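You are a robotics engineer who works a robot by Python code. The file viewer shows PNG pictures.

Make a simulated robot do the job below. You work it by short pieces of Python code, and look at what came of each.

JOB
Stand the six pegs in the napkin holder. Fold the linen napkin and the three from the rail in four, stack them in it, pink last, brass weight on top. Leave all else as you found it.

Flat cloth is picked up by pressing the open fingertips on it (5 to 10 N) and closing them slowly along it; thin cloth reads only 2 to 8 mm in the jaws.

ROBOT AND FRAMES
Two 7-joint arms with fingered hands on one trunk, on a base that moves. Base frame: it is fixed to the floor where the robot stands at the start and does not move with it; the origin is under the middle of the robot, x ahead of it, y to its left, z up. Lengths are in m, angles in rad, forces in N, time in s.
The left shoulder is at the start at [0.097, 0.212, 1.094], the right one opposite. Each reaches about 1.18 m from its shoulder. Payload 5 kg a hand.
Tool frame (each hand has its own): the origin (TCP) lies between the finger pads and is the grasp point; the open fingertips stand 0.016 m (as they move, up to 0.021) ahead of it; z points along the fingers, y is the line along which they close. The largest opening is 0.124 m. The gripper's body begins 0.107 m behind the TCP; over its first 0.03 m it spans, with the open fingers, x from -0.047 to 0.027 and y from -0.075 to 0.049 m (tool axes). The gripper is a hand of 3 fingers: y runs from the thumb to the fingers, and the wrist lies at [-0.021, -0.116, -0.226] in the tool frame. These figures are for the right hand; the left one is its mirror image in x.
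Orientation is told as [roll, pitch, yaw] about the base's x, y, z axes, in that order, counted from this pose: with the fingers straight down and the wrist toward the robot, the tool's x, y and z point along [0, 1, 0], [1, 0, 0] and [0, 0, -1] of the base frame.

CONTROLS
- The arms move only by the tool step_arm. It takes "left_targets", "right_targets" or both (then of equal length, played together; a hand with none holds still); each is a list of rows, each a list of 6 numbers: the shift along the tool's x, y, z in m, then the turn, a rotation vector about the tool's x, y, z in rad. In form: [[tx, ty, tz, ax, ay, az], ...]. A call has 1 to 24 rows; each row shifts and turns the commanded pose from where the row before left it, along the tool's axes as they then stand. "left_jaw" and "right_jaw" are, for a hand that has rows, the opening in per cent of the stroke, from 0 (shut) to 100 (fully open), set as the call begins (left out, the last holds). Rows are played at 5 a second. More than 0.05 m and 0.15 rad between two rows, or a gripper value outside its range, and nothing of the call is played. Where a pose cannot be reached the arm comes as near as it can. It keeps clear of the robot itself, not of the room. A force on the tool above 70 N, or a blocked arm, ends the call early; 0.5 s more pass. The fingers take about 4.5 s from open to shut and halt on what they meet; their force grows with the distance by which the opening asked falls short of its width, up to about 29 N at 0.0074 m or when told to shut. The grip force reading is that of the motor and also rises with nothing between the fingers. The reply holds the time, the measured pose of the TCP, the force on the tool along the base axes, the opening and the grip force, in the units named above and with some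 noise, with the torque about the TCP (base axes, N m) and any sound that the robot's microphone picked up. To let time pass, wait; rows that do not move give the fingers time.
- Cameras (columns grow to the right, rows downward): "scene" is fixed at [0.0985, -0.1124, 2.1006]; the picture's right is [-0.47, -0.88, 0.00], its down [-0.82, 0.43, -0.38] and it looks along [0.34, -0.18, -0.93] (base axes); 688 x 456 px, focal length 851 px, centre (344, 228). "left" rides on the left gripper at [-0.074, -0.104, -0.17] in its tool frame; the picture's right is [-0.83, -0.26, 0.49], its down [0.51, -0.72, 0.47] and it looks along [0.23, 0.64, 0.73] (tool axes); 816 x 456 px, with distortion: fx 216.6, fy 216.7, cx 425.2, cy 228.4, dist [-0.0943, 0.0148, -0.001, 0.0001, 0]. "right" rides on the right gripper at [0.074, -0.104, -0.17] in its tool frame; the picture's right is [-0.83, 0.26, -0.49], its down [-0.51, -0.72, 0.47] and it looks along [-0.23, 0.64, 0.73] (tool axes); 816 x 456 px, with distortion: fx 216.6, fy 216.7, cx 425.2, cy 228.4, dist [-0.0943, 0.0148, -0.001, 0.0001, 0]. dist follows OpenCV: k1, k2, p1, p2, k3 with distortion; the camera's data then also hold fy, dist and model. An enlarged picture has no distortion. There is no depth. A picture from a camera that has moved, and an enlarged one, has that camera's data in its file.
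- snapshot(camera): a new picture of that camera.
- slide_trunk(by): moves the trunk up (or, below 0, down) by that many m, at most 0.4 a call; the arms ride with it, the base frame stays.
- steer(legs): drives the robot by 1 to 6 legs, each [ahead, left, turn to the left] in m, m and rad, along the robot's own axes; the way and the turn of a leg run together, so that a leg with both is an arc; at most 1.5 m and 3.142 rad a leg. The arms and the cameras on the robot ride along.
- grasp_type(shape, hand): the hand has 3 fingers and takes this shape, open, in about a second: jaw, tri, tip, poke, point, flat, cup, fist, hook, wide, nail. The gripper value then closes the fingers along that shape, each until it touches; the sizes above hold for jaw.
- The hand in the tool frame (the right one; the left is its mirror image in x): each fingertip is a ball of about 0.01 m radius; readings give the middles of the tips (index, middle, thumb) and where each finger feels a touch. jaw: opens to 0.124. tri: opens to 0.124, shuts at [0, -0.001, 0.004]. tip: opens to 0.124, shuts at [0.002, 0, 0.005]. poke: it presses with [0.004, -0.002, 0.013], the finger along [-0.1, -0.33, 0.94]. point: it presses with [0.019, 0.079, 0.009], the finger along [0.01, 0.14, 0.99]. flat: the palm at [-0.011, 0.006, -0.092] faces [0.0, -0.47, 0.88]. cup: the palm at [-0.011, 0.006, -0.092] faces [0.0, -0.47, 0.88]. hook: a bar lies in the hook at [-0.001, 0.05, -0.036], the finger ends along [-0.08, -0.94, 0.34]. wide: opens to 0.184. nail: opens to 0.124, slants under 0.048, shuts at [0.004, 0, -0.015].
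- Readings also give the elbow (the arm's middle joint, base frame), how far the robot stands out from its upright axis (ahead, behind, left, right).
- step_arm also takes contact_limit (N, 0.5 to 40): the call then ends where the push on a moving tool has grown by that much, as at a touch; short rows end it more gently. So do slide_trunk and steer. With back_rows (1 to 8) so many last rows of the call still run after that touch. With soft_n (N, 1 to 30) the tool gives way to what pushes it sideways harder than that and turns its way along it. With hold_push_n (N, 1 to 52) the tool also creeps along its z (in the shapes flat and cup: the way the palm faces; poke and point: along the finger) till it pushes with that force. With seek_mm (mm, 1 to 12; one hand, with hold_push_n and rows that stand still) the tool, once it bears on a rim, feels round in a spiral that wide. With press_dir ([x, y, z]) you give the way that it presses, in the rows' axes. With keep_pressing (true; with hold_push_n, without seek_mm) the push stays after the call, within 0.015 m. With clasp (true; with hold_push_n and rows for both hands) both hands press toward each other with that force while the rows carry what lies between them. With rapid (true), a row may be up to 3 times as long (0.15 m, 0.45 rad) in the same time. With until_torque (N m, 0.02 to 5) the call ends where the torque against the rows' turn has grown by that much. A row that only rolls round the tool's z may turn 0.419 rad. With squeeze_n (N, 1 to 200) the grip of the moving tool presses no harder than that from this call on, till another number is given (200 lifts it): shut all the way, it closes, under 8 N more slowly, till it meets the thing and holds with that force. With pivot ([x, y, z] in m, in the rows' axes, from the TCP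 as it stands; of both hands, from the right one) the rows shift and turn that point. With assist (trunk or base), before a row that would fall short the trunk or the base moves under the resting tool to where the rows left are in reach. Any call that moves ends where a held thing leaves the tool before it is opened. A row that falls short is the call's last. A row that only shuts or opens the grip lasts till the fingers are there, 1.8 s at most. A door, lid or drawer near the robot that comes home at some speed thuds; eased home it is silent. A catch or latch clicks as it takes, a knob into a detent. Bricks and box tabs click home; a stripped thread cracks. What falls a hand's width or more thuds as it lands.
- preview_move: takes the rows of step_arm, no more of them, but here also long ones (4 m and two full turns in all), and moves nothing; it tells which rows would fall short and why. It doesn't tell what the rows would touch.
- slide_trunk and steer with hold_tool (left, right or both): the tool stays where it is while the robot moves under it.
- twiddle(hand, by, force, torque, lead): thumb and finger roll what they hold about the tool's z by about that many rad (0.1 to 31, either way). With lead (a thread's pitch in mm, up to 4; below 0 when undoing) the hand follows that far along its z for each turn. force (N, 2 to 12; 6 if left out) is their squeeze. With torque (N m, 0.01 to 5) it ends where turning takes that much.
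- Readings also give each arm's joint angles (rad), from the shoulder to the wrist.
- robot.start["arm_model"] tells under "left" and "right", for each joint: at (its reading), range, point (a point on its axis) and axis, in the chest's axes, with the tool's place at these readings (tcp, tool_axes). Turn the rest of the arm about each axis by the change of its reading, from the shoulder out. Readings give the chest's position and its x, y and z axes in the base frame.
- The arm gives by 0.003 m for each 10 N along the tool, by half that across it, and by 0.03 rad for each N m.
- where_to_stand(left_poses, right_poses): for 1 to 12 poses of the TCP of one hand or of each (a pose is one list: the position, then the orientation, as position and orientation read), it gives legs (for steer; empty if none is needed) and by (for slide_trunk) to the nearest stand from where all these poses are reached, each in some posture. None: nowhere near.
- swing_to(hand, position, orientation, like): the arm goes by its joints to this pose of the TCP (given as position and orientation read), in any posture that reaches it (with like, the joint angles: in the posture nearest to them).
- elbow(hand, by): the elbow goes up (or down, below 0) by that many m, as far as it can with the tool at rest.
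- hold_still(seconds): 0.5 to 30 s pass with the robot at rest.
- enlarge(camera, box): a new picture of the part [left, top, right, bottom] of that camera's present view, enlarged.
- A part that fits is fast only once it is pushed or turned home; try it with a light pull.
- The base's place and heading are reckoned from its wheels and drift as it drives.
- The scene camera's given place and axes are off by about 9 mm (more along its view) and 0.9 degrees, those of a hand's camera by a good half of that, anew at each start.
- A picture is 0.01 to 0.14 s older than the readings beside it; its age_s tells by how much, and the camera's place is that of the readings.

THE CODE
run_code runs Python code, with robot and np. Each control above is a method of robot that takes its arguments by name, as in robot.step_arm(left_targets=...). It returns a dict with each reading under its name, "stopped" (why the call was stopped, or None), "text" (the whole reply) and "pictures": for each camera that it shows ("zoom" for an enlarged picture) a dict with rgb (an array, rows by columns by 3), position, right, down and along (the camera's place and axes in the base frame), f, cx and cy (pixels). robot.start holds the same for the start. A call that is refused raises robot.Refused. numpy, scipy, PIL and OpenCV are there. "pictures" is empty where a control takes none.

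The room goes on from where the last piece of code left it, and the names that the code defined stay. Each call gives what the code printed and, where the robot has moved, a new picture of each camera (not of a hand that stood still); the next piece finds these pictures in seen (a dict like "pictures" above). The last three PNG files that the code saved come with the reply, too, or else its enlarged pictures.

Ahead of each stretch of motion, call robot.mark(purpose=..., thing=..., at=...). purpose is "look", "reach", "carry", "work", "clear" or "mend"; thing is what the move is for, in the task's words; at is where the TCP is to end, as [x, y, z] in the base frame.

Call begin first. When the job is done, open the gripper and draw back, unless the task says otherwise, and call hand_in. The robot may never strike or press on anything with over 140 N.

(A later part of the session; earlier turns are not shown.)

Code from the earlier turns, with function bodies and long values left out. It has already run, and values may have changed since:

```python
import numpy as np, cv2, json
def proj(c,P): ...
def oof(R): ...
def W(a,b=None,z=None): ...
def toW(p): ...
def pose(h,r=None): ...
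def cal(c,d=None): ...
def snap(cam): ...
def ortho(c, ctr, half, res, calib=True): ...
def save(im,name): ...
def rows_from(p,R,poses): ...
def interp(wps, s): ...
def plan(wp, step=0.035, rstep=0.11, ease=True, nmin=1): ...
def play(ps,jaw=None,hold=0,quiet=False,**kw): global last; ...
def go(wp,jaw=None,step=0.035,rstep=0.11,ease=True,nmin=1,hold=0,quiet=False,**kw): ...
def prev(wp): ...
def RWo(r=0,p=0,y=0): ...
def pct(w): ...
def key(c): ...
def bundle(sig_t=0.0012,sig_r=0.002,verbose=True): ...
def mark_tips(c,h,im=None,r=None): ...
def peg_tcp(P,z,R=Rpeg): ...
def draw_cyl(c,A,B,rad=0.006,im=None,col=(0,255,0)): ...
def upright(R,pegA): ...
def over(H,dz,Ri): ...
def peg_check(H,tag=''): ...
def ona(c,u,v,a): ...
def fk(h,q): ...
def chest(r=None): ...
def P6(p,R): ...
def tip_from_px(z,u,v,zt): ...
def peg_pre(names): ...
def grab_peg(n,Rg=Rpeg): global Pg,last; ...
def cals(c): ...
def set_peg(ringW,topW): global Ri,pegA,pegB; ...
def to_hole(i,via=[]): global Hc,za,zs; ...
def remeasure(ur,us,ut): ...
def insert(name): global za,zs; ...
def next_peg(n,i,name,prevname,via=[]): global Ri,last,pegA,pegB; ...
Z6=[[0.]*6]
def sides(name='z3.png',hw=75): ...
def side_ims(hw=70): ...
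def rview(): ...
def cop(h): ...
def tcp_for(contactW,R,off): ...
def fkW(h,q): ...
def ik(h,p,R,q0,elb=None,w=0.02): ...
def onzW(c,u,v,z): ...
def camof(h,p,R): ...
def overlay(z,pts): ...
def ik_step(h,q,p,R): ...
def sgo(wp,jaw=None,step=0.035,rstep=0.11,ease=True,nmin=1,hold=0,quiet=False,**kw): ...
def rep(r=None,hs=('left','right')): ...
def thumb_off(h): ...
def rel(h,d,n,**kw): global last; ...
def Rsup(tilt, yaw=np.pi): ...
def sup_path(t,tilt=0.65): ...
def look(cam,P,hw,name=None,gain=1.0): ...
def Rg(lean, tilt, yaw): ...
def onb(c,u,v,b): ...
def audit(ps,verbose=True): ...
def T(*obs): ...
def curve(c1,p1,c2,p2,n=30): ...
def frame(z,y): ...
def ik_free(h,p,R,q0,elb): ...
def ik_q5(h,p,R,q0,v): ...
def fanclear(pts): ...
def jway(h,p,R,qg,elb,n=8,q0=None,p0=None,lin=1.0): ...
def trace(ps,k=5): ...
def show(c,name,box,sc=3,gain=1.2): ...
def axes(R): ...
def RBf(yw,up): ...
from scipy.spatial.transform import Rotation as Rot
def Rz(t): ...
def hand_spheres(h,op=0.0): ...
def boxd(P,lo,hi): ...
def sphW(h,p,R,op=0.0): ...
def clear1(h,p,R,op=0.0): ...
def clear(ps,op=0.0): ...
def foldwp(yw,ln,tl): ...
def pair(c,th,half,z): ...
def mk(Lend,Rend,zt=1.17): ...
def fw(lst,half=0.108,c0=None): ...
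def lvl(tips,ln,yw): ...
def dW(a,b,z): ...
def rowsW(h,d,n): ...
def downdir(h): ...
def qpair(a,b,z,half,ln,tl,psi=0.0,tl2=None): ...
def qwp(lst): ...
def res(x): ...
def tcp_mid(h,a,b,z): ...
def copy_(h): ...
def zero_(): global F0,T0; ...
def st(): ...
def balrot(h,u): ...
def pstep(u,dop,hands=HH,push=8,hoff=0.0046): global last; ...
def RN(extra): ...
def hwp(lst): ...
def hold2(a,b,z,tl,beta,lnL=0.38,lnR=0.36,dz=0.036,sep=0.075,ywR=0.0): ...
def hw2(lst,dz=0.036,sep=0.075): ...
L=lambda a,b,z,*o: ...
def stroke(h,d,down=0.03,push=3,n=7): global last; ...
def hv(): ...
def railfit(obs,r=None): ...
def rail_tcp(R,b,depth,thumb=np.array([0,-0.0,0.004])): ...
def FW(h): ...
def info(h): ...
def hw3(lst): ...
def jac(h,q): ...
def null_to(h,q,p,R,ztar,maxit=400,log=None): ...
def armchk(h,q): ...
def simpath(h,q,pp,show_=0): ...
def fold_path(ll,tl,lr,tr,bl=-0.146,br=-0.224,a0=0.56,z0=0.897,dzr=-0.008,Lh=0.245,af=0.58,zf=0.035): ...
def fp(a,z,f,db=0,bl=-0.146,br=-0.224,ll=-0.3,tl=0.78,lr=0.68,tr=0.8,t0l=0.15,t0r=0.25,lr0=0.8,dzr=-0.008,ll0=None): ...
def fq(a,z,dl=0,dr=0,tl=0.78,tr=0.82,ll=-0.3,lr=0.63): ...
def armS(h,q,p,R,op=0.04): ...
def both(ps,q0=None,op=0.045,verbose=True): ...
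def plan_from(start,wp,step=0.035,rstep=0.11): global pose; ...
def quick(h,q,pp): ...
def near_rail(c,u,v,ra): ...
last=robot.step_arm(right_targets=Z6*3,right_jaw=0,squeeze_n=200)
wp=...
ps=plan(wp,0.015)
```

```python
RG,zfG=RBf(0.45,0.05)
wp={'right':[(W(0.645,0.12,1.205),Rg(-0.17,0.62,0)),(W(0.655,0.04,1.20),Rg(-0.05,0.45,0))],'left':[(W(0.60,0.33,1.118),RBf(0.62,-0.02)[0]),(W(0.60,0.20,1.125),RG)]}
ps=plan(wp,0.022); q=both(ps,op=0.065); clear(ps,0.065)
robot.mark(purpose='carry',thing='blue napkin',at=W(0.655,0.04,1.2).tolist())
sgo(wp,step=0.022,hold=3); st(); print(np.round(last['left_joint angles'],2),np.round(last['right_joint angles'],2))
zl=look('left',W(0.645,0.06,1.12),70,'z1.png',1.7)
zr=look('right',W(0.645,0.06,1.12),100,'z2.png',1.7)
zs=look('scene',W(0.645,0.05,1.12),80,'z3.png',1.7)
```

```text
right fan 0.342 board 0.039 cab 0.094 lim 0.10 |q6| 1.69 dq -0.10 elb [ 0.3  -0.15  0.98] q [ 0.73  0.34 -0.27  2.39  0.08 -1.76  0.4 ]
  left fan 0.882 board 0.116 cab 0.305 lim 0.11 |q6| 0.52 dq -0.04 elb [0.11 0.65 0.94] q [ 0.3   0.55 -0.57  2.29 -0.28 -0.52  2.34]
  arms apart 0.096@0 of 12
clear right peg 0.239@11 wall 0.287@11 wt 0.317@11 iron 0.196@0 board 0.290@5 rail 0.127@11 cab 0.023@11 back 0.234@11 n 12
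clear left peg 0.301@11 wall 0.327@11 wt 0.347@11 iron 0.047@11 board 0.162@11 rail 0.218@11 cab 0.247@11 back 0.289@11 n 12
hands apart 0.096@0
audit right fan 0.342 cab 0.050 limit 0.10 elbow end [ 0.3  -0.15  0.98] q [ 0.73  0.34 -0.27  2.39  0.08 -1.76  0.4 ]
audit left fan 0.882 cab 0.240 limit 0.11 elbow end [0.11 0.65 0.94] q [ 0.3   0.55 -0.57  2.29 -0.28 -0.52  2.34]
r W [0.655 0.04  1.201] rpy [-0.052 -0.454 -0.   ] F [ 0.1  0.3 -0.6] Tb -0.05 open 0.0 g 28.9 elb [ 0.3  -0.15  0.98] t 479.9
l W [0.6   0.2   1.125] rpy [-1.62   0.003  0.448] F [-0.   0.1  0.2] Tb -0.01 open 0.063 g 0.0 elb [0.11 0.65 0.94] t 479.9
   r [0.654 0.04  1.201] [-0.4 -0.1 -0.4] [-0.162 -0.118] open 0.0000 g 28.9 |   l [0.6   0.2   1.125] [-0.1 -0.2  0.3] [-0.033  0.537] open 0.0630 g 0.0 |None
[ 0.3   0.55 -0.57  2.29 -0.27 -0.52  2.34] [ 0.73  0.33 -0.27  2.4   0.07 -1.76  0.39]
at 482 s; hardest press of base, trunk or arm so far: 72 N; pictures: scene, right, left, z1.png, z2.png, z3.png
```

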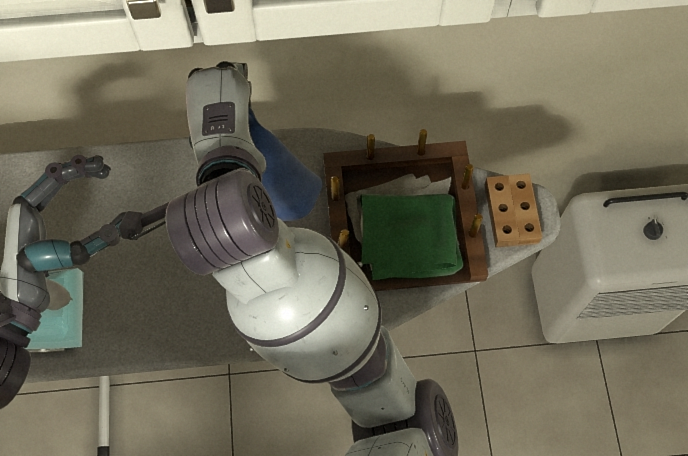

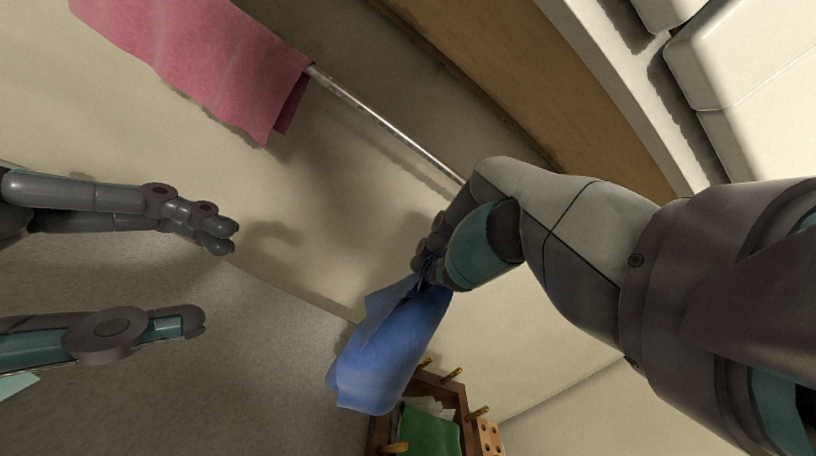

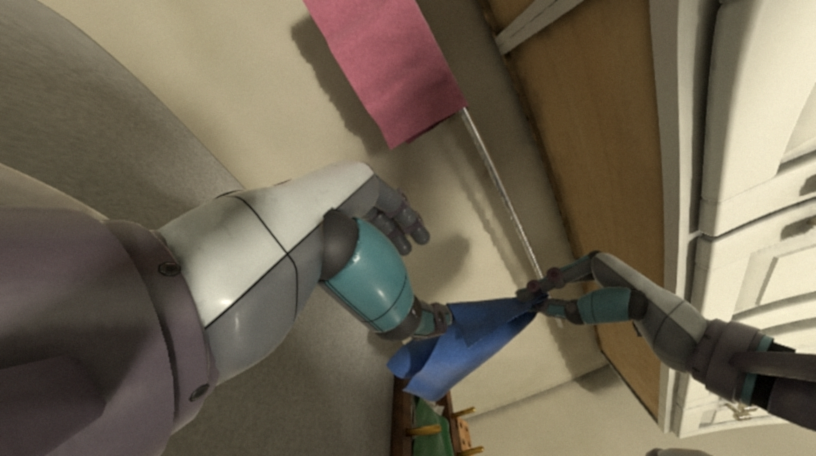

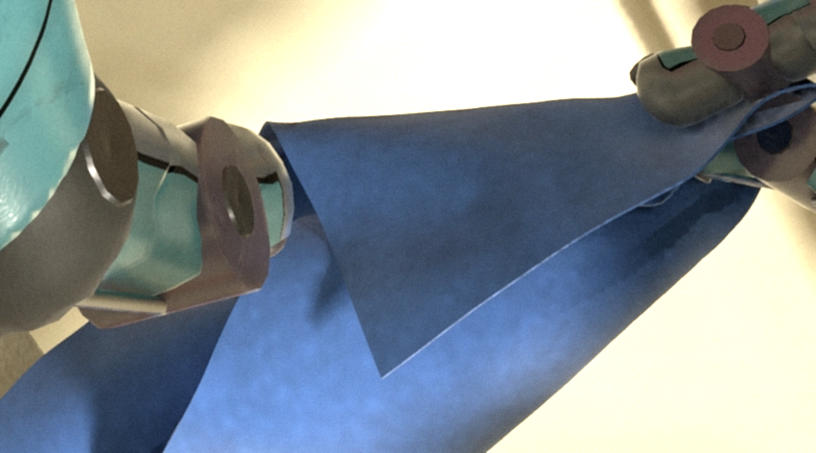

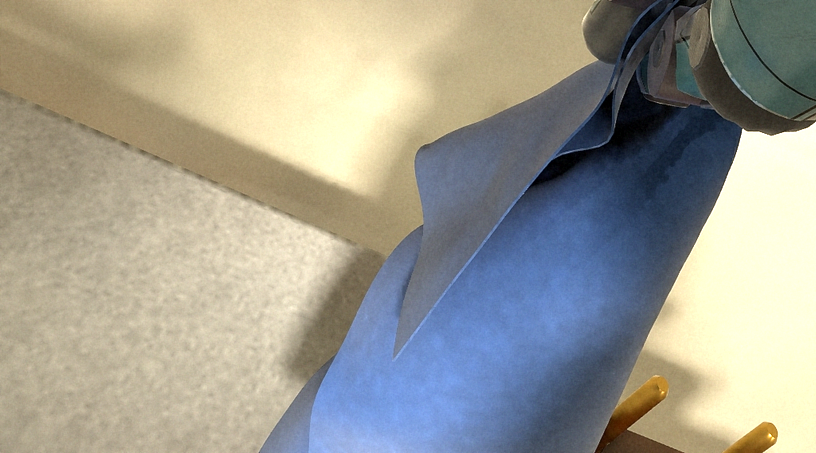

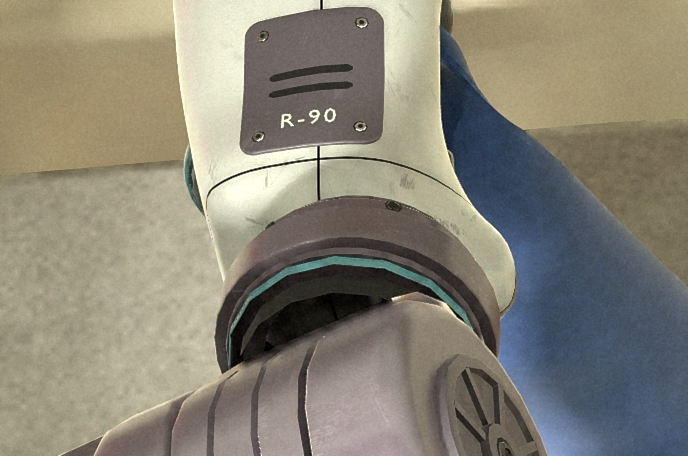

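```python
st()
print('B',T((zl,383,377),(zr,395,360)))
print('shoulder',T((zl,268,122),(zr,418,152)))
print('bump',T((zl,660,203),(zr,610,142)))
print(curve(zl,[(450,326),(550,257),(640,205),(700,172)],zr,[(395,360),(460,272),(525,192),(560,150),(608,88),(625,40)]).round(3))
print(curve(zl,[(290,165),(320,220),(350,290)],zr,[(418,152),(423,225),(408,290),(395,360)]).round(3))
zl2=look('left',W(0.66,0.055,1.10),36,'z1.png',1.8)
zr2=look('right',W(0.65,0.055,1.13),50,'z2.png',1.8)
zl3=look('left',W(0.65,0.04,1.03),70,'z3.png',1.6)
```

```text
r [0.654 0.04  1.201] [-0.4 -0.1 -0.4] [-0.162 -0.118] open 0.0000 g 28.9 |   l [0.6   0.2   1.125] [-0.1 -0.2  0.3] [-0.033  0.537] open 0.0630 g 0.0 |None
B (array([0.61 , 0.052, 1.103]), [0.0003, 0.0003])
shoulder (array([0.695, 0.06 , 1.087]), [0.0009, 0.0009])
bump (array([0.633, 0.039, 1.182]), [0.0005, 0.0005])
[[0.615 0.052 1.123 0.   ]
 [0.623 0.051 1.153 0.   ]
 [0.626 0.05  1.178 0.   ]
 [0.628 0.051 1.195 0.   ]]
[[0.679 0.057 1.091 0.   ]
 [0.66  0.052 1.096 0.   ]
 [0.635 0.053 1.1   0.   ]]
at 482 s; hardest press of base, trunk or arm so far: 72 N; pictures: z1.png, z2.png, z3.png
```

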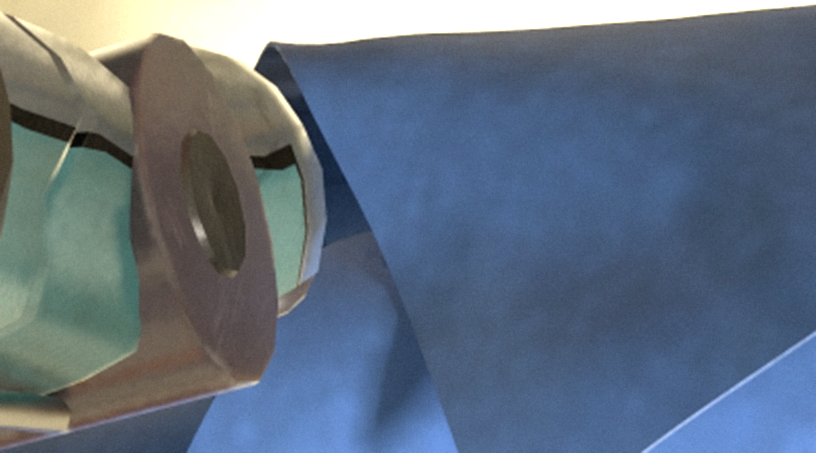

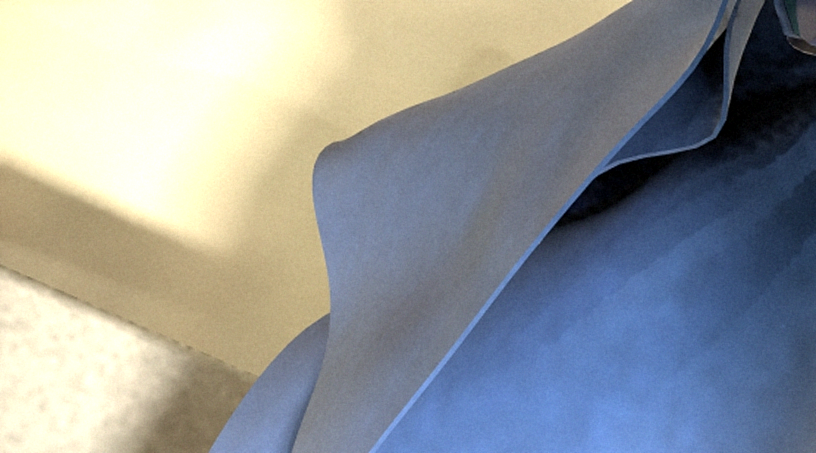

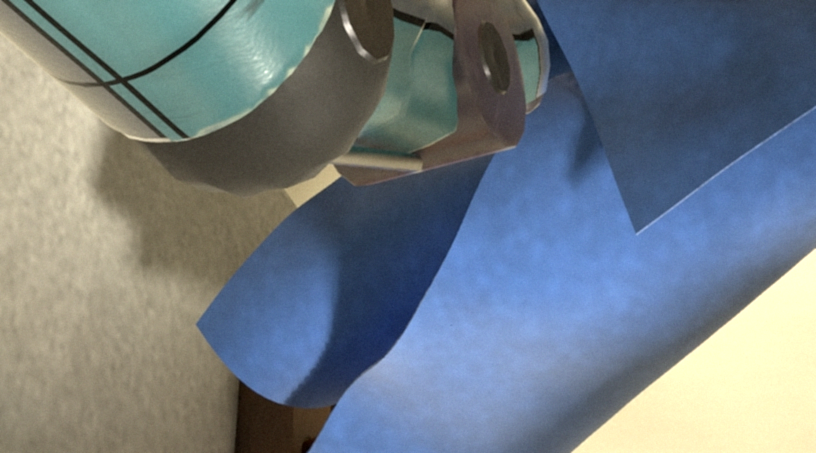

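```python
print(curve(zl,[(180,420),(215,345),(235,305),(300,218),(312,215)],zr,[(312,450),(312,400),(335,355),(385,262),(405,238),(422,226)]).round(3))
wp={'right':[(W(0.655,0.04,1.20),Rg(0.55,0.35,0))]}
ps=plan(wp,0.02,0.07); q=both(ps,op=0.065); clear(ps)
robot.mark(purpose='work',thing='blue napkin',at=W(0.655,0.04,1.2).tolist())
sgo(wp,step=0.02,rstep=0.07,hold=3); st()
zl=look('left',W(0.645,0.06,1.13),70,'z1.png',1.7)
zr=look('right',W(0.645,0.06,1.13),100,'z2.png',1.7)
zs=look('scene',W(0.645,0.05,1.13),80,'z3.png',1.7)
```

```text
[[0.62  0.052 1.045 0.   ]
 [0.633 0.056 1.06  0.   ]
 [0.642 0.056 1.067 0.   ]
 [0.665 0.051 1.089 0.   ]
 [0.662 0.052 1.093 0.001]]
  right fan 0.347 board 0.066 cab 0.073 lim 0.12 |q6| 1.62 dq -0.07 elb [ 0.27 -0.11  0.94] q [ 0.63  0.21  0.13  2.29  0.67 -1.62  0.42]
  arms apart 0.135@0 of 10
clear right peg 0.244@9 wall 0.296@9 wt 0.336@9 iron 0.315@9 board 0.305@9 rail 0.138@9 cab 0.022@1 back 0.246@9 n 10
audit right fan 0.347 cab 0.049 limit 0.12 elbow end [ 0.27 -0.11  0.94] q [ 0.63  0.21  0.13  2.29  0.67 -1.62  0.42]
r W [0.655 0.04  1.2  ] rpy [ 0.553 -0.345 -0.007] F [-0.2  0.1 -0.4] Tb -0.04 open 0.0 g 29.1 elb [ 0.27 -0.11  0.94] t 485.0
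   r [0.655 0.04  1.2  ] [-0.7 -0.2 -0.2] [-0.279 -0.162] open 0.0000 g 29.1 |   l [0.6   0.2   1.125] [-0.3  0.1  0.2] [0.028 0.751] open 0.0630 g 0.1 |None
at 485 s; hardest press of base, trunk or arm so far: 72 N; pictures: scene, right, z1.png, z2.png, z3.png
```

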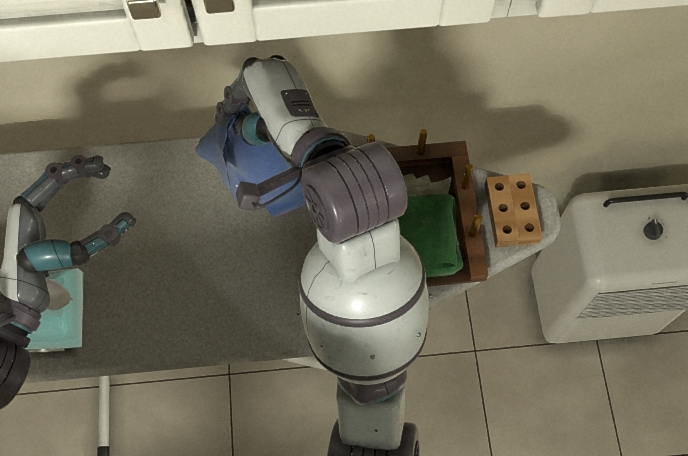

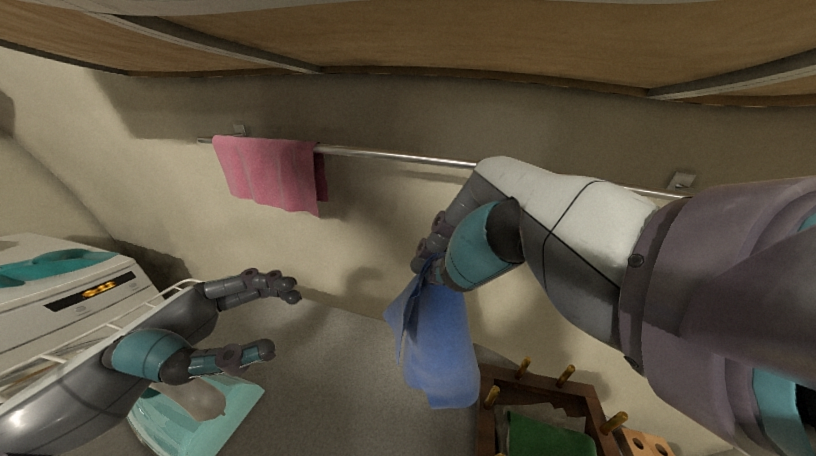

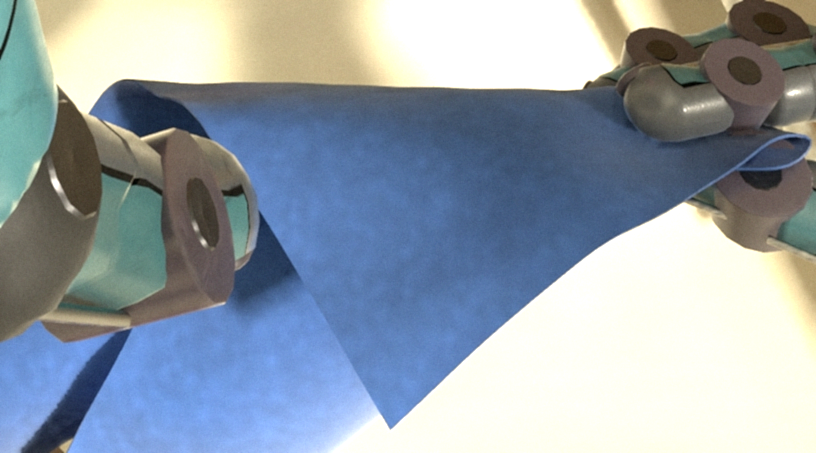

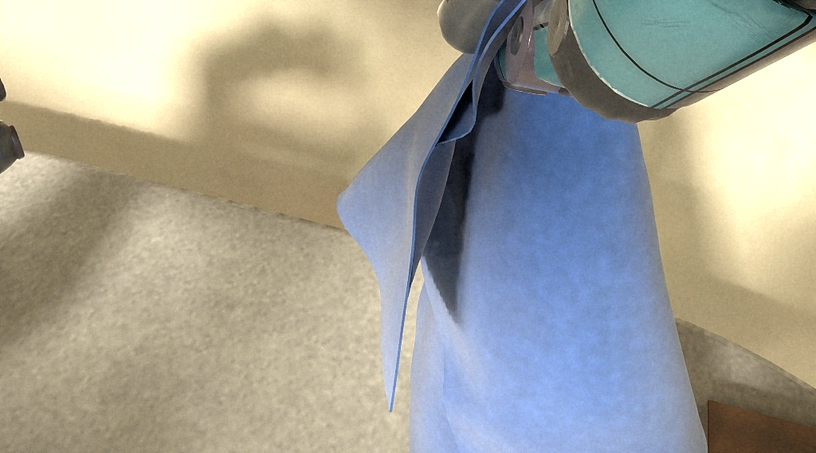

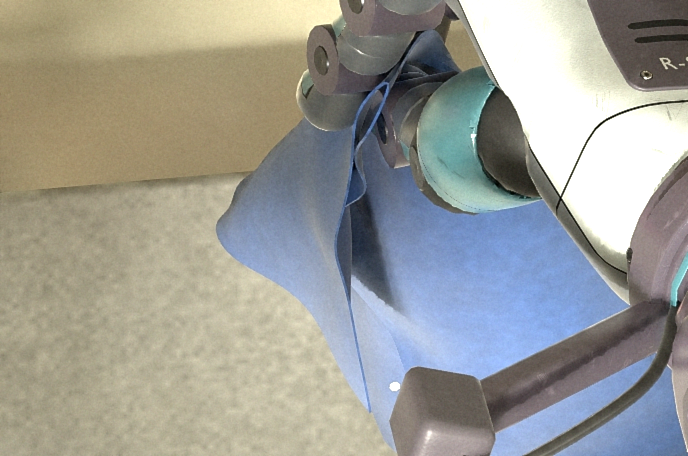

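```python
print('B',T((zl,391,428),(zr,391,411),(zs,371,411)))
print('shoulder',T((zl,125,80),(zr,338,205),(zs,217,228)))
print('bump',T((zr,472,130),(zs,366,192)))
print('cross',T((zr,440,143),(zs,348,205)))
print('back edge',curve(zl,[(450,372),(520,310),(600,245),(650,222),(700,193),(745,165)],zr,[(391,411),(402,330),(412,260),(417,185),(437,143),(470,80),(485,35),(505,0)]).round(3))
print('back hem',curve(zl,[(350,358),(300,275),(262,215),(205,130),(170,98)],zr,[(391,411),(384,350),(381,290),(365,255),(340,215),(338,200)]).round(3))
zr2=look('right',W(0.635,0.055,1.14),48,'z1.png',1.8)
zs2=look('scene',W(0.635,0.055,1.14),40,'z2.png',1.8)
```

```text
B (array([0.598, 0.049, 1.11 ]), [0.0018, 0.002, 0.0035])
shoulder (array([0.683, 0.102, 1.073]), [0.0052, 0.0019, 0.0061])
bump (array([0.622, 0.038, 1.195]), [0.0015, 0.0015])
cross (array([0.619, 0.044, 1.191]), [0.0024, 0.0024])
back edge [[0.606 0.051 1.129 0.   ]
 [0.613 0.051 1.15  0.   ]
 [0.62  0.052 1.173 0.   ]
 [0.623 0.048 1.186 0.   ]
 [0.629 0.043 1.2   0.   ]
 [0.633 0.04  1.213 0.   ]]
back hem [[0.614 0.058 1.107 0.   ]
 [0.634 0.067 1.102 0.   ]
 [0.647 0.077 1.099 0.   ]
 [0.665 0.095 1.094 0.   ]
 [0.676 0.1   1.086 0.001]]
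at 485 s; hardest press of base, trunk or arm so far: 72 N; pictures: z1.png, z2.png
```

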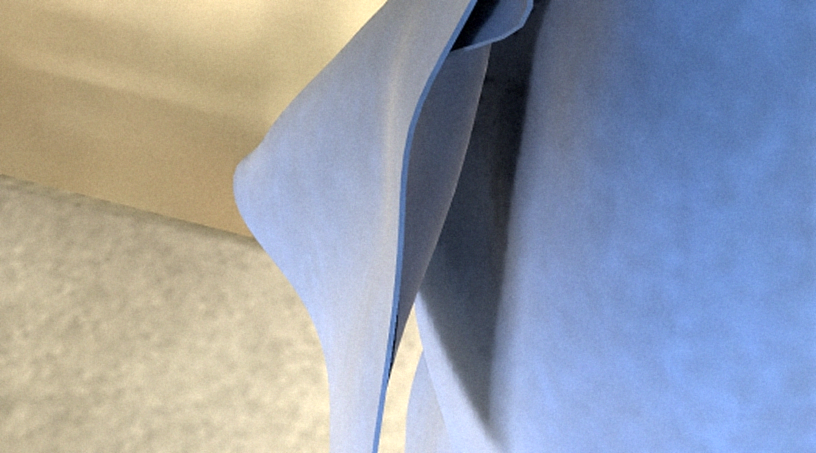

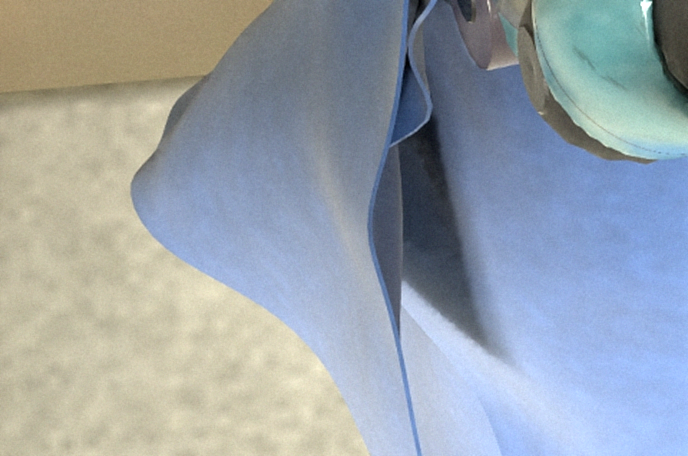

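```python
print('A?',T((zr2,388,385),(zs2,400,340)))
print('sil',curve(zr2,[(488,50),(470,130),(440,220),(415,300),(400,345),(388,385)],zs2,[(399,148),(402,200),(402,260),(401,300),(400,340),(403,380),(410,420)]).round(3))
print('shadow tip',T((zr2,495,445),(zs2,512,362)))
print('shadow top',T((zr2,418,285),(zs2,402,275)))
for uv in [(388,385),(400,345),(415,300)]:
    print(uv,[ona(zr2,*uv,a_).tolist() for a_ in (0.61,0.62,0.63,0.645,0.66)])
print(toW(np.array(zr2['position'])))
zr3=look('right',W(0.612,0.05,1.135),24,'z1.png',1.7)
zs3=look('scene',W(0.612,0.05,1.135),22,'z2.png',1.7)
zr4=look('right',W(0.63,0.02,1.03),70,'z3.png',1.5)
```

```text
A? (array([0.618, 0.05 , 1.133]), [0.0024, 0.0024])
sil [[0.604 0.039 1.209 0.   ]
 [0.604 0.04  1.196 0.   ]
 [0.599 0.042 1.189 0.   ]
 [0.596 0.043 1.18  0.   ]
 [0.591 0.043 1.18  0.   ]
 [0.585 0.042 1.182 0.   ]]
shadow tip (array([0.616, 0.035, 1.129]), [0.0026, 0.0026])
shadow top (array([0.62 , 0.048, 1.149]), [0.0021, 0.0021])
(388, 385) [[0.61, 0.0501864223745706, 1.1426968522848482], [0.62, 0.05341209286005348, 1.1268386367838659], [0.63, 0.05663776334553636, 1.1109804212828835], [0.645, 0.06147626907376068, 1.08719309803141], [0.66, 0.066314774801985, 1.0634057747799361]]
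(400, 345) [[0.61, 0.048859295250930385, 1.1507792681227604], [0.62, 0.051976215281085425, 1.1355833602386332], [0.63, 0.055093135311240465, 1.1203874523545059], [0.645, 0.05976851535647303, 1.097593590528315], [0.66, 0.0644438954017056, 1.0747997287021238]]
(415, 300) [[0.61, 0.04725052574689783, 1.159562980805251], [0.62, 0.05023561634416389, 1.145086847791725], [0.63, 0.05322070694142995, 1.1306107147781992], [0.645, 0.05769834283732903, 1.1088965152579102], [0.66, 0.062175978733228124, 1.0871823157376215]]
[0.495 0.014 1.338]
at 485 s; hardest press of base, trunk or arm so far: 72 N; pictures: z1.png, z2.png, z3.png
```

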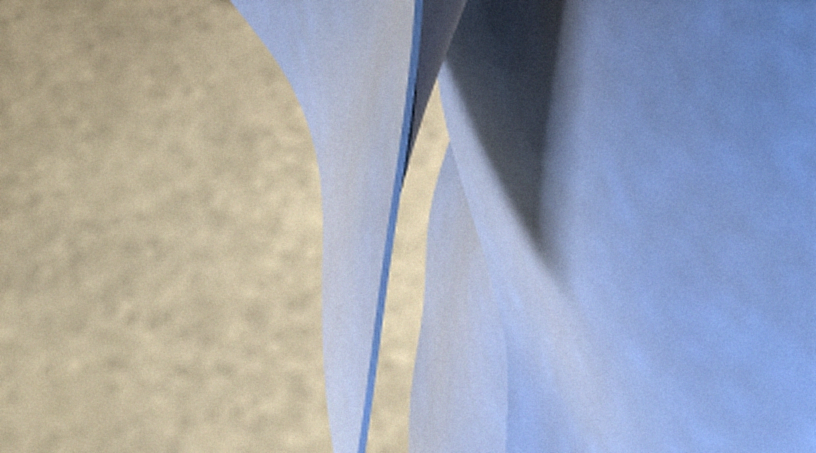

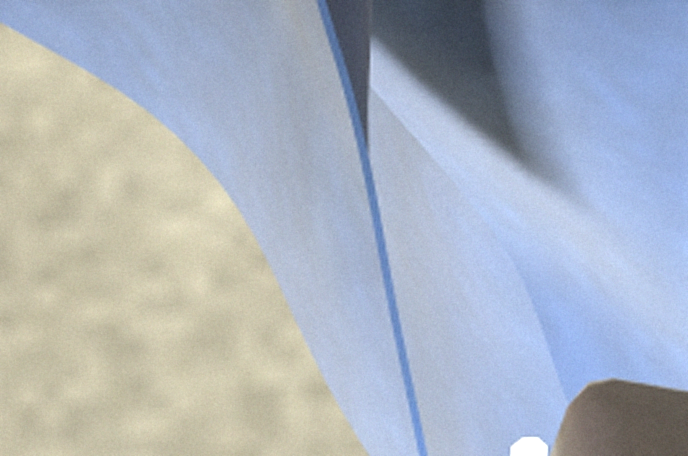

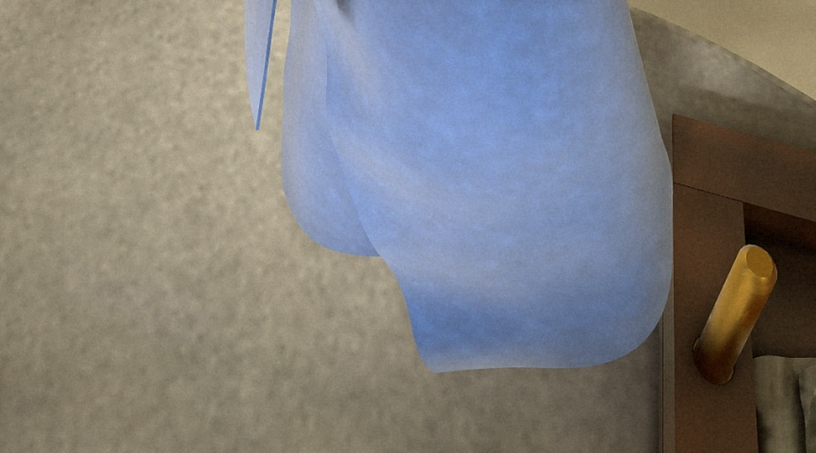

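```python
pR=W(0.655,0.04,1.20)
def rotv(ang): return Rot.from_euler('z',ang).as_matrix()
qr=np.array(last['right_joint angles']); ql=np.array(last['left_joint angles'])
for ez in [0.94,1.03]:
  q1=null_to('right',qr,*pose('right'),ez) if ez>0.95 else qr
  for ry in [0,-0.35,-0.6]:
    for ly in [0.7,0.85,1.0]:
        RL=RBf(ly,0.0)[0]; tho=np.array([0,-0.0425,0.003])
        P3=pR+rotv(ry)@(W(0.625,0.036,1.137)-pR)
        wp={'right':[(pR,rotv(ry)@Rg(0.55,0.35,0))]*2,'left':[(P3+dW(-0.04,0.03,0)-RL@tho,RL),(P3-RL@tho,RL)]}
        ps=plan(wp); print(ez,ry,ly); both(ps,{'left':ql,'right':q1},op=0.063)
```

```text
0.94 0 0.7
  right fan 0.379 board 0.085 cab 0.073 lim 0.22 |q6| 1.61 dq -0.00 elb [ 0.27 -0.11  0.94] q [ 0.63  0.21  0.13  2.29  0.67 -1.61  0.42]
  left fan 0.708 board 0.092 cab 0.273 lim 0.22 |q6| 0.59 dq -0.12 elb [0.15 0.43 0.89] q [ 0.38  0.08 -0.7   2.12 -0.65 -0.82  2.23]
  arms apart 0.023@5 of 6
0.94 0 0.85
  right fan 0.379 board 0.085 cab 0.073 lim 0.22 |q6| 1.61 dq -0.00 elb [ 0.27 -0.11  0.94] q [ 0.63  0.21  0.13  2.29  0.67 -1.61  0.42]
  left fan 0.673 board 0.109 cab 0.282 lim 0.21 |q6| 0.59 dq -0.15 elb [0.12 0.38 0.88] q [ 0.3  -0.04 -0.69  2.11 -0.86 -0.86  2.25]
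  arms apart 0.023@6 of 7
0.94 0 1.0
  right fan 0.379 board 0.085 cab 0.073 lim 0.22 |q6| 1.61 dq -0.00 elb [ 0.27 -0.11  0.94] q [ 0.63  0.21  0.13  2.29  0.67 -1.61  0.42]
  left fan 0.637 board 0.118 cab 0.289 lim 0.20 |q6| 0.58 dq -0.17 elb [0.08 0.32 0.89] q [ 0.24 -0.16 -0.69  2.08 -1.09 -0.89  2.3 ]
  arms apart 0.023@7 of 8
0.94 -0.35 0.7
  right fan 0.383 board 0.087 cab 0.079 lim 0.11 |q6| 1.62 dq -0.13 elb [ 0.26 -0.07  0.93] q [ 0.6   0.14  0.    2.4   0.22 -1.65  0.63]
  left fan 0.718 board 0.092 cab 0.273 lim 0.22 |q6| 0.58 dq -0.12 elb [0.15 0.44 0.89] q [ 0.38  0.1  -0.69  2.13 -0.63 -0.82  2.23]
  arms apart 0.023@5 of 6
0.94 -0.35 0.85
  right fan 0.382 board 0.087 cab 0.078 lim 0.11 |q6| 1.62 dq -0.11 elb [ 0.26 -0.07  0.93] q [ 0.6   0.14  0.    2.4   0.22 -1.65  0.63]
  left fan 0.683 board 0.108 cab 0.282 lim 0.21 |q6| 0.58 dq -0.14 elb [0.12 0.39 0.88] q [ 0.3  -0.02 -0.68  2.12 -0.84 -0.86  2.25]
  arms apart 0.023@6 of 7
0.94 -0.35 1.0
  right fan 0.381 board 0.086 cab 0.077 lim 0.11 |q6| 1.62 dq -0.08 elb [ 0.26 -0.07  0.93] q [ 0.6   0.14  0.    2.4   0.22 -1.65  0.63]
  left fan 0.647 board 0.118 cab 0.289 lim 0.20 |q6| 0.58 dq -0.16 elb [0.09 0.33 0.89] q [ 0.24 -0.14 -0.68  2.09 -1.07 -0.89  2.29]
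  arms apart 0.021@7 of 8
0.94 -0.6 0.7
  right fan 0.383 board 0.087 cab 0.080 lim 0.09 |q6| 1.62 dq -0.15 elb [ 0.26 -0.04  0.93] q [ 0.6   0.09 -0.12  2.43 -0.12 -1.71  0.77]
  left fan 0.726 board 0.091 cab 0.271 lim 0.22 |q6| 0.56 dq -0.07 elb [0.15 0.45 0.89] q [ 0.38  0.11 -0.69  2.14 -0.61 -0.82  2.23]
  arms apart 0.023@7 of 8
0.94 -0.6 0.85
  right fan 0.383 board 0.087 cab 0.080 lim 0.09 |q6| 1.62 dq -0.15 elb [ 0.26 -0.04  0.93] q [ 0.6   0.09 -0.12  2.43 -0.12 -1.71  0.77]
  left fan 0.690 board 0.107 cab 0.281 lim 0.21 |q6| 0.57 dq -0.12 elb [0.12 0.39 0.88] q [ 0.31 -0.01 -0.67  2.13 -0.83 -0.86  2.25]
  arms apart 0.024@7 of 8
0.94 -0.6 1.0
  right fan 0.383 board 0.087 cab 0.080 lim 0.09 |q6| 1.62 dq -0.15 elb [ 0.26 -0.04  0.93] q [ 0.6   0.09 -0.12  2.43 -0.12 -1.71  0.77]
  left fan 0.654 board 0.118 cab 0.287 lim 0.20 |q6| 0.58 dq -0.16 elb [0.09 0.34 0.89] q [ 0.24 -0.13 -0.67  2.1  -1.05 -0.89  2.29]
  arms apart -0.009@7 of 8
1.03 0 0.7
  right fan 0.177 board 0.154 cab 0.073 lim 0.22 |q6| 1.26 dq -0.00 elb [ 0.23 -0.31  1.03] q [ 0.63  0.69 -0.14  2.29  0.81 -1.26  0.81]
  left fan 0.708 board 0.092 cab 0.273 lim 0.22 |q6| 0.59 dq -0.12 elb [0.15 0.43 0.89] q [ 0.38  0.08 -0.7   2.12 -0.65 -0.82  2.23]
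  arms apart 0.023@5 of 6
1.03 0 0.85
  right fan 0.177 board 0.154 cab 0.073 lim 0.22 |q6| 1.26 dq -0.00 elb [ 0.23 -0.31  1.03] q [ 0.63  0.69 -0.14  2.29  0.81 -1.26  0.81]
  left fan 0.673 board 0.109 cab 0.282 lim 0.21 |q6| 0.59 dq -0.15 elb [0.12 0.38 0.88] q [ 0.3  -0.04 -0.69  2.11 -0.86 -0.86  2.25]
  arms apart 0.023@6 of 7
1.03 0 1.0
  right fan 0.177 board 0.154 cab 0.073 lim 0.22 |q6| 1.26 dq -0.00 elb [ 0.23 -0.31  1.03] q [ 0.63  0.69 -0.14  2.29  0.81 -1.26  0.81]
  left fan 0.637 board 0.118 cab 0.289 lim 0.20 |q6| 0.58 dq -0.17 elb [0.08 0.32 0.89] q [ 0.24 -0.16 -0.69  2.08 -1.09 -0.89  2.3 ]
  arms apart 0.023@7 of 8
1.03 -0.35 0.7
  right fan 0.182 board 0.125 cab 0.079 lim 0.11 |q6| 1.29 dq -0.13 elb [ 0.25 -0.26  1.01] q [ 0.66  0.6  -0.24  2.4   0.37 -1.5   1.1 ]
  left fan 0.718 board 0.092 cab 0.273 lim 0.22 |q6| 0.58 dq -0.12 elb [0.15 0.44 0.89] q [ 0.38  0.1  -0.69  2.13 -0.63 -0.82  2.23]
  arms apart 0.023@5 of 6
1.03 -0.35 0.85
  right fan 0.181 board 0.125 cab 0.078 lim 0.11 |q6| 1.29 dq -0.10 elb [ 0.25 -0.26  1.01] q [ 0.66  0.59 -0.24  2.4   0.37 -1.5   1.1 ]
  left fan 0.683 board 0.108 cab 0.282 lim 0.21 |q6| 0.58 dq -0.14 elb [0.12 0.39 0.88] q [ 0.3  -0.02 -0.68  2.12 -0.84 -0.86  2.25]
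  arms apart 0.023@6 of 7
1.03 -0.35 1.0
  right fan 0.181 board 0.124 cab 0.077 lim 0.11 |q6| 1.28 dq -0.08 elb [ 0.25 -0.26  1.01] q [ 0.66  0.59 -0.24  2.4   0.37 -1.51  1.1 ]
  left fan 0.647 board 0.118 cab 0.289 lim 0.20 |q6| 0.58 dq -0.16 elb [0.09 0.33 0.89] q [ 0.24 -0.14 -0.68  2.09 -1.07 -0.89  2.29]
  arms apart 0.023@7 of 8
1.03 -0.6 0.7
  right fan 0.183 board 0.097 cab 0.080 lim 0.09 |q6| 1.29 dq -0.14 elb [ 0.28 -0.23  1.  ] q [ 0.71  0.51 -0.36  2.43  0.07 -1.72  1.23]
  left fan 0.726 board 0.091 cab 0.271 lim 0.22 |q6| 0.56 dq -0.07 elb [0.15 0.45 0.89] q [ 0.38  0.11 -0.69  2.14 -0.61 -0.82  2.23]
  arms apart 0.023@7 of 8
1.03 -0.6 0.85
  right fan 0.183 board 0.097 cab 0.080 lim 0.09 |q6| 1.29 dq -0.14 elb [ 0.28 -0.23  1.  ] q [ 0.71  0.51 -0.36  2.43  0.07 -1.72  1.23]
  left fan 0.690 board 0.107 cab 0.281 lim 0.21 |q6| 0.57 dq -0.12 elb [0.12 0.39 0.88] q [ 0.31 -0.01 -0.67  2.13 -0.83 -0.86  2.25]
  arms apart 0.024@7 of 8
1.03 -0.6 1.0
  right fan 0.183 board 0.097 cab 0.080 lim 0.09 |q6| 1.29 dq -0.14 elb [ 0.28 -0.23  1.  ] q [ 0.71  0.51 -0.36  2.43  0.07 -1.72  1.23]
  left fan 0.654 board 0.118 cab 0.287 lim 0.20 |q6| 0.58 dq -0.16 elb [0.09 0.34 0.89] q [ 0.24 -0.13 -0.67  2.1  -1.05 -0.89  2.29]
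  arms apart 0.024@7 of 8
at 485 s; hardest press of base, trunk or arm so far: 72 N; pictures: none, as the robot has not moved
```

```python
RL,zfL=RBf(0.9,0.0); tho=np.array([0,-0.0425,0.003]); RH=Rz(-0.4)@Rg(0.5,0.35,0)
wp={'right':[(pR,RH)],'left':[(W(0.575,0.085,1.137)-RL@tho,RL)]}
ps=plan(wp,0.015,0.05); both(ps,op=0.063); clear(ps,0.063)
robot.mark(purpose='reach',thing='blue napkin',at=W(0.645,0.07,1.137).tolist())
sgo(wp,step=0.015,rstep=0.05,hold=3); st()
zl=look('left',W(0.64,0.06,1.135),70,'z1.png',1.6)
zr=look('right',W(0.64,0.06,1.135),80,'z2.png',1.6)
zs=look('scene',W(0.635,0.06,1.135),70,'z3.png',1.6)
```

```text
right fan 0.380 board 0.085 cab 0.076 lim 0.10 |q6| 1.62 dq -0.06 elb [ 0.27 -0.07  0.94] q [ 0.62  0.15 -0.05  2.41  0.11 -1.7   0.66]
  left fan 0.694 board 0.117 cab 0.305 lim 0.20 |q6| 0.55 dq -0.08 elb [0.06 0.4  0.88] q [ 0.18  0.02 -0.69  2.25 -0.91 -0.88  2.25]
  arms apart 0.048@10 of 11
clear right peg 0.244@0 wall 0.293@0 wt 0.322@0 iron 0.292@10 board 0.296@10 rail 0.123@0 cab 0.038@10 back 0.228@0 n 11
clear left peg 0.233@10 wall 0.273@10 wt 0.290@10 iron 0.049@0 board 0.164@0 rail 0.219@0 cab 0.240@10 back 0.290@0 n 11
hands apart 0.048@10
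audit right fan 0.380 cab 0.059 limit 0.10 elbow end [ 0.27 -0.07  0.94] q [ 0.62  0.15 -0.05  2.41  0.11 -1.7   0.66]
audit left fan 0.694 cab 0.234 limit 0.20 elbow end [0.06 0.4  0.88] q [ 0.18  0.02 -0.69  2.25 -0.91 -0.88  2.25]
r W [0.655 0.04  1.2  ] rpy [ 0.496 -0.356 -0.393] F [ 0.1  0.1 -0.2] Tb 0.01 open 0.0 g 28.7 elb [ 0.27 -0.1   0.94] t 488.2
l W [0.599 0.12  1.137] rpy [-1.578 -0.002  0.906] F [-0.2  0.2  0.2] Tb 0.01 open 0.063 g 0.0 elb [0.1  0.45 0.88] t 488.2
   r [0.655 0.04  1.2  ] [-0.5 -0.2  0. ] [inf inf] open 0.0000 g 28.7 |   l [0.599 0.12  1.137] [-0.3 -0.   0.3] [-0.07  0.47] open 0.0630 g 0.0 |None
at 489 s; hardest press of base, trunk or arm so far: 72 N; pictures: scene, right, left, z1.png, z2.png, z3.png
```

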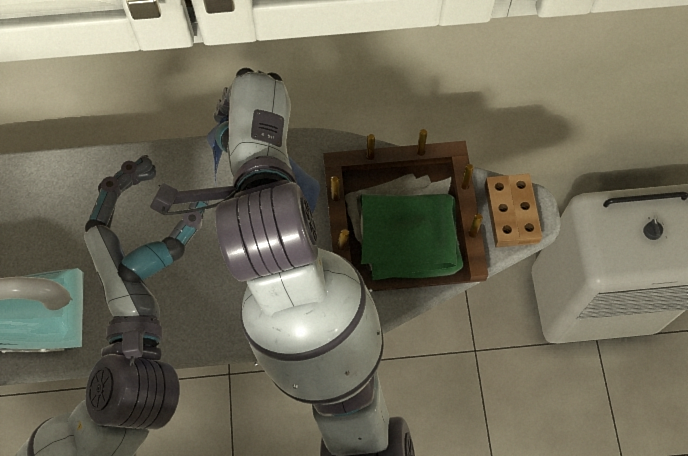

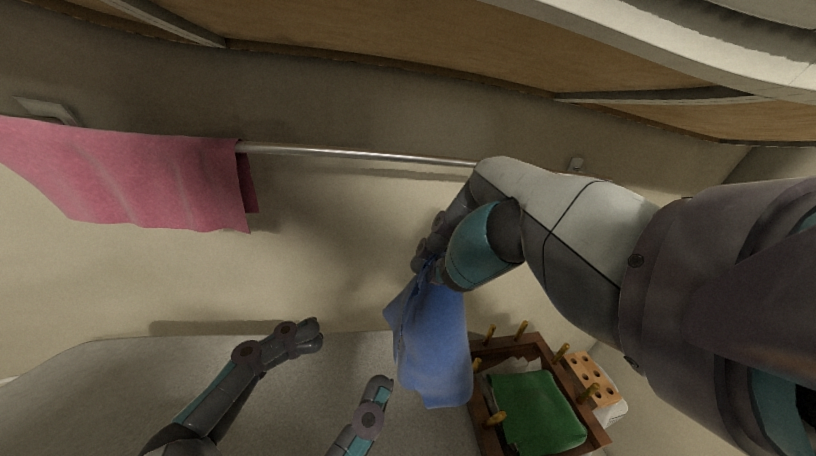

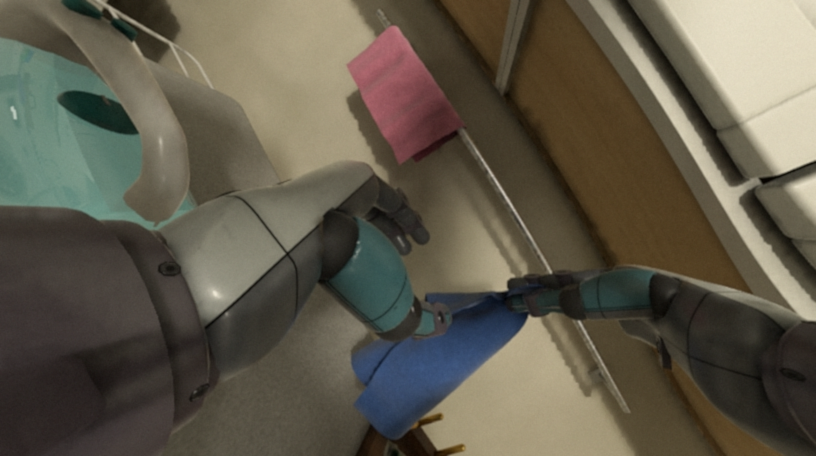

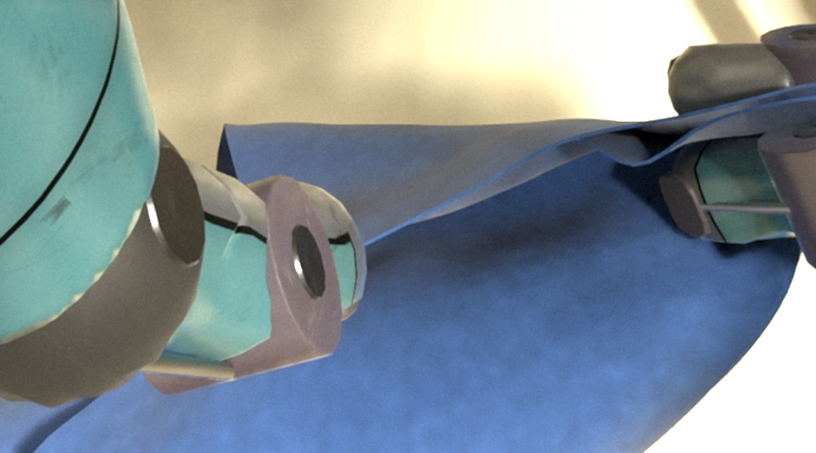

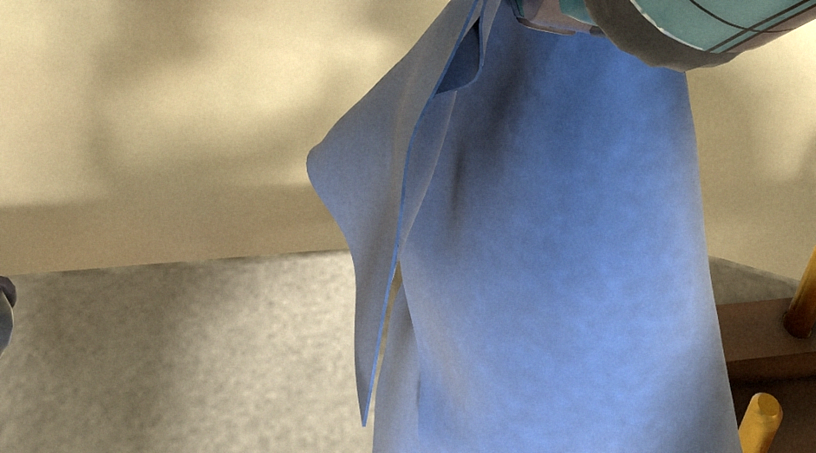

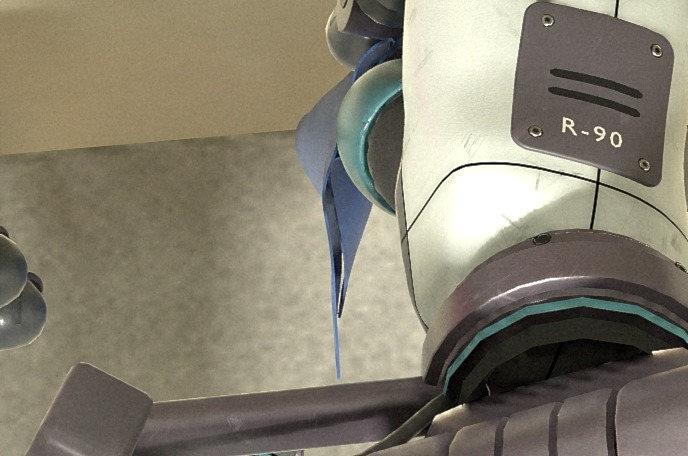

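```python
print('B',T((zr,364,427),(zs,339,378)))
print('back edge',curve(zl,[(370,244),(410,222),(470,192),(540,150),(600,130)],zr,[(364,427),(380,350),(398,260),(403,190),(408,145),(432,95),(470,30)]).round(3))
print('shoulder',T((zl,225,125),(zr,307,160)))
for z_ in (1.11,1.12,1.13,1.14,1.15): 
    p=onzW(zs,339,317,z_); print('A at z',z_,p,proj(cal(zr),W(*p)).round(),proj(cal(zl),W(*p)).round(),'dist',np.linalg.norm(p-toW(pR)).round(3))
for z_ in (1.10,1.11,1.12): 
    p=onzW(zs,339,378,z_); print('B at z',z_,p,proj(cal(zr),W(*p)).round(),proj(cal(zl),W(*p)).round(),'dist',np.linalg.norm(p-toW(pR)).round(3))
pl_,Rl_=pose('left'); pr_,Rr_=pose('right')
print('left thumb',toW(pl_+Rl_@np.array(last['left_fingertips'][2])),proj(cal(snap('right')),pl_+Rl_@np.array(last['left_fingertips'][2])))
zs2=look('scene',W(0.62,0.065,1.135),28,'z1.png',1.7)
zr2=look('right',W(0.61,0.075,1.125),45,'z2.png',1.7)
print(proj(cal(zr2),pl_+Rl_@np.array(last['left_fingertips'][2])))
```

```text
B (array([0.617, 0.069, 1.087]), [0.002, 0.002])
back edge [[0.607 0.069 1.138 0.   ]
 [0.613 0.067 1.144 0.   ]
 [0.618 0.066 1.156 0.   ]
 [0.622 0.066 1.171 0.   ]
 [0.615 0.067 1.183 0.   ]]
shoulder (array([0.691, 0.082, 1.091]), [0.0007, 0.0007])
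A at z 1.11 [0.622 0.065 1.11 ] [387. 359.] [270. 285.] dist 0.099
A at z 1.12 [0.617 0.063 1.12 ] [398. 354.] [312. 283.] dist 0.092
A at z 1.13 [0.612 0.062 1.13 ] [409. 349.] [357. 281.] dist 0.085
A at z 1.14 [0.607 0.061 1.14 ] [422. 344.] [406. 278.] dist 0.08
A at z 1.15 [0.602 0.06  1.15 ] [435. 338.] [457. 276.] dist 0.075
B at z 1.1 [0.609 0.066 1.1  ] [380. 445.] [209. 332.] dist 0.113
B at z 1.11 [0.604 0.065 1.11 ] [390. 443.] [251. 331.] dist 0.106
B at z 1.12 [0.6   0.064 1.12 ] [402. 441.] [297. 330.] dist 0.1
left thumb [0.575 0.084 1.137] [381.669 388.315]
[331.983 516.797]
at 489 s; hardest press of base, trunk or arm so far: 72 N; pictures: z1.png, z2.png
```

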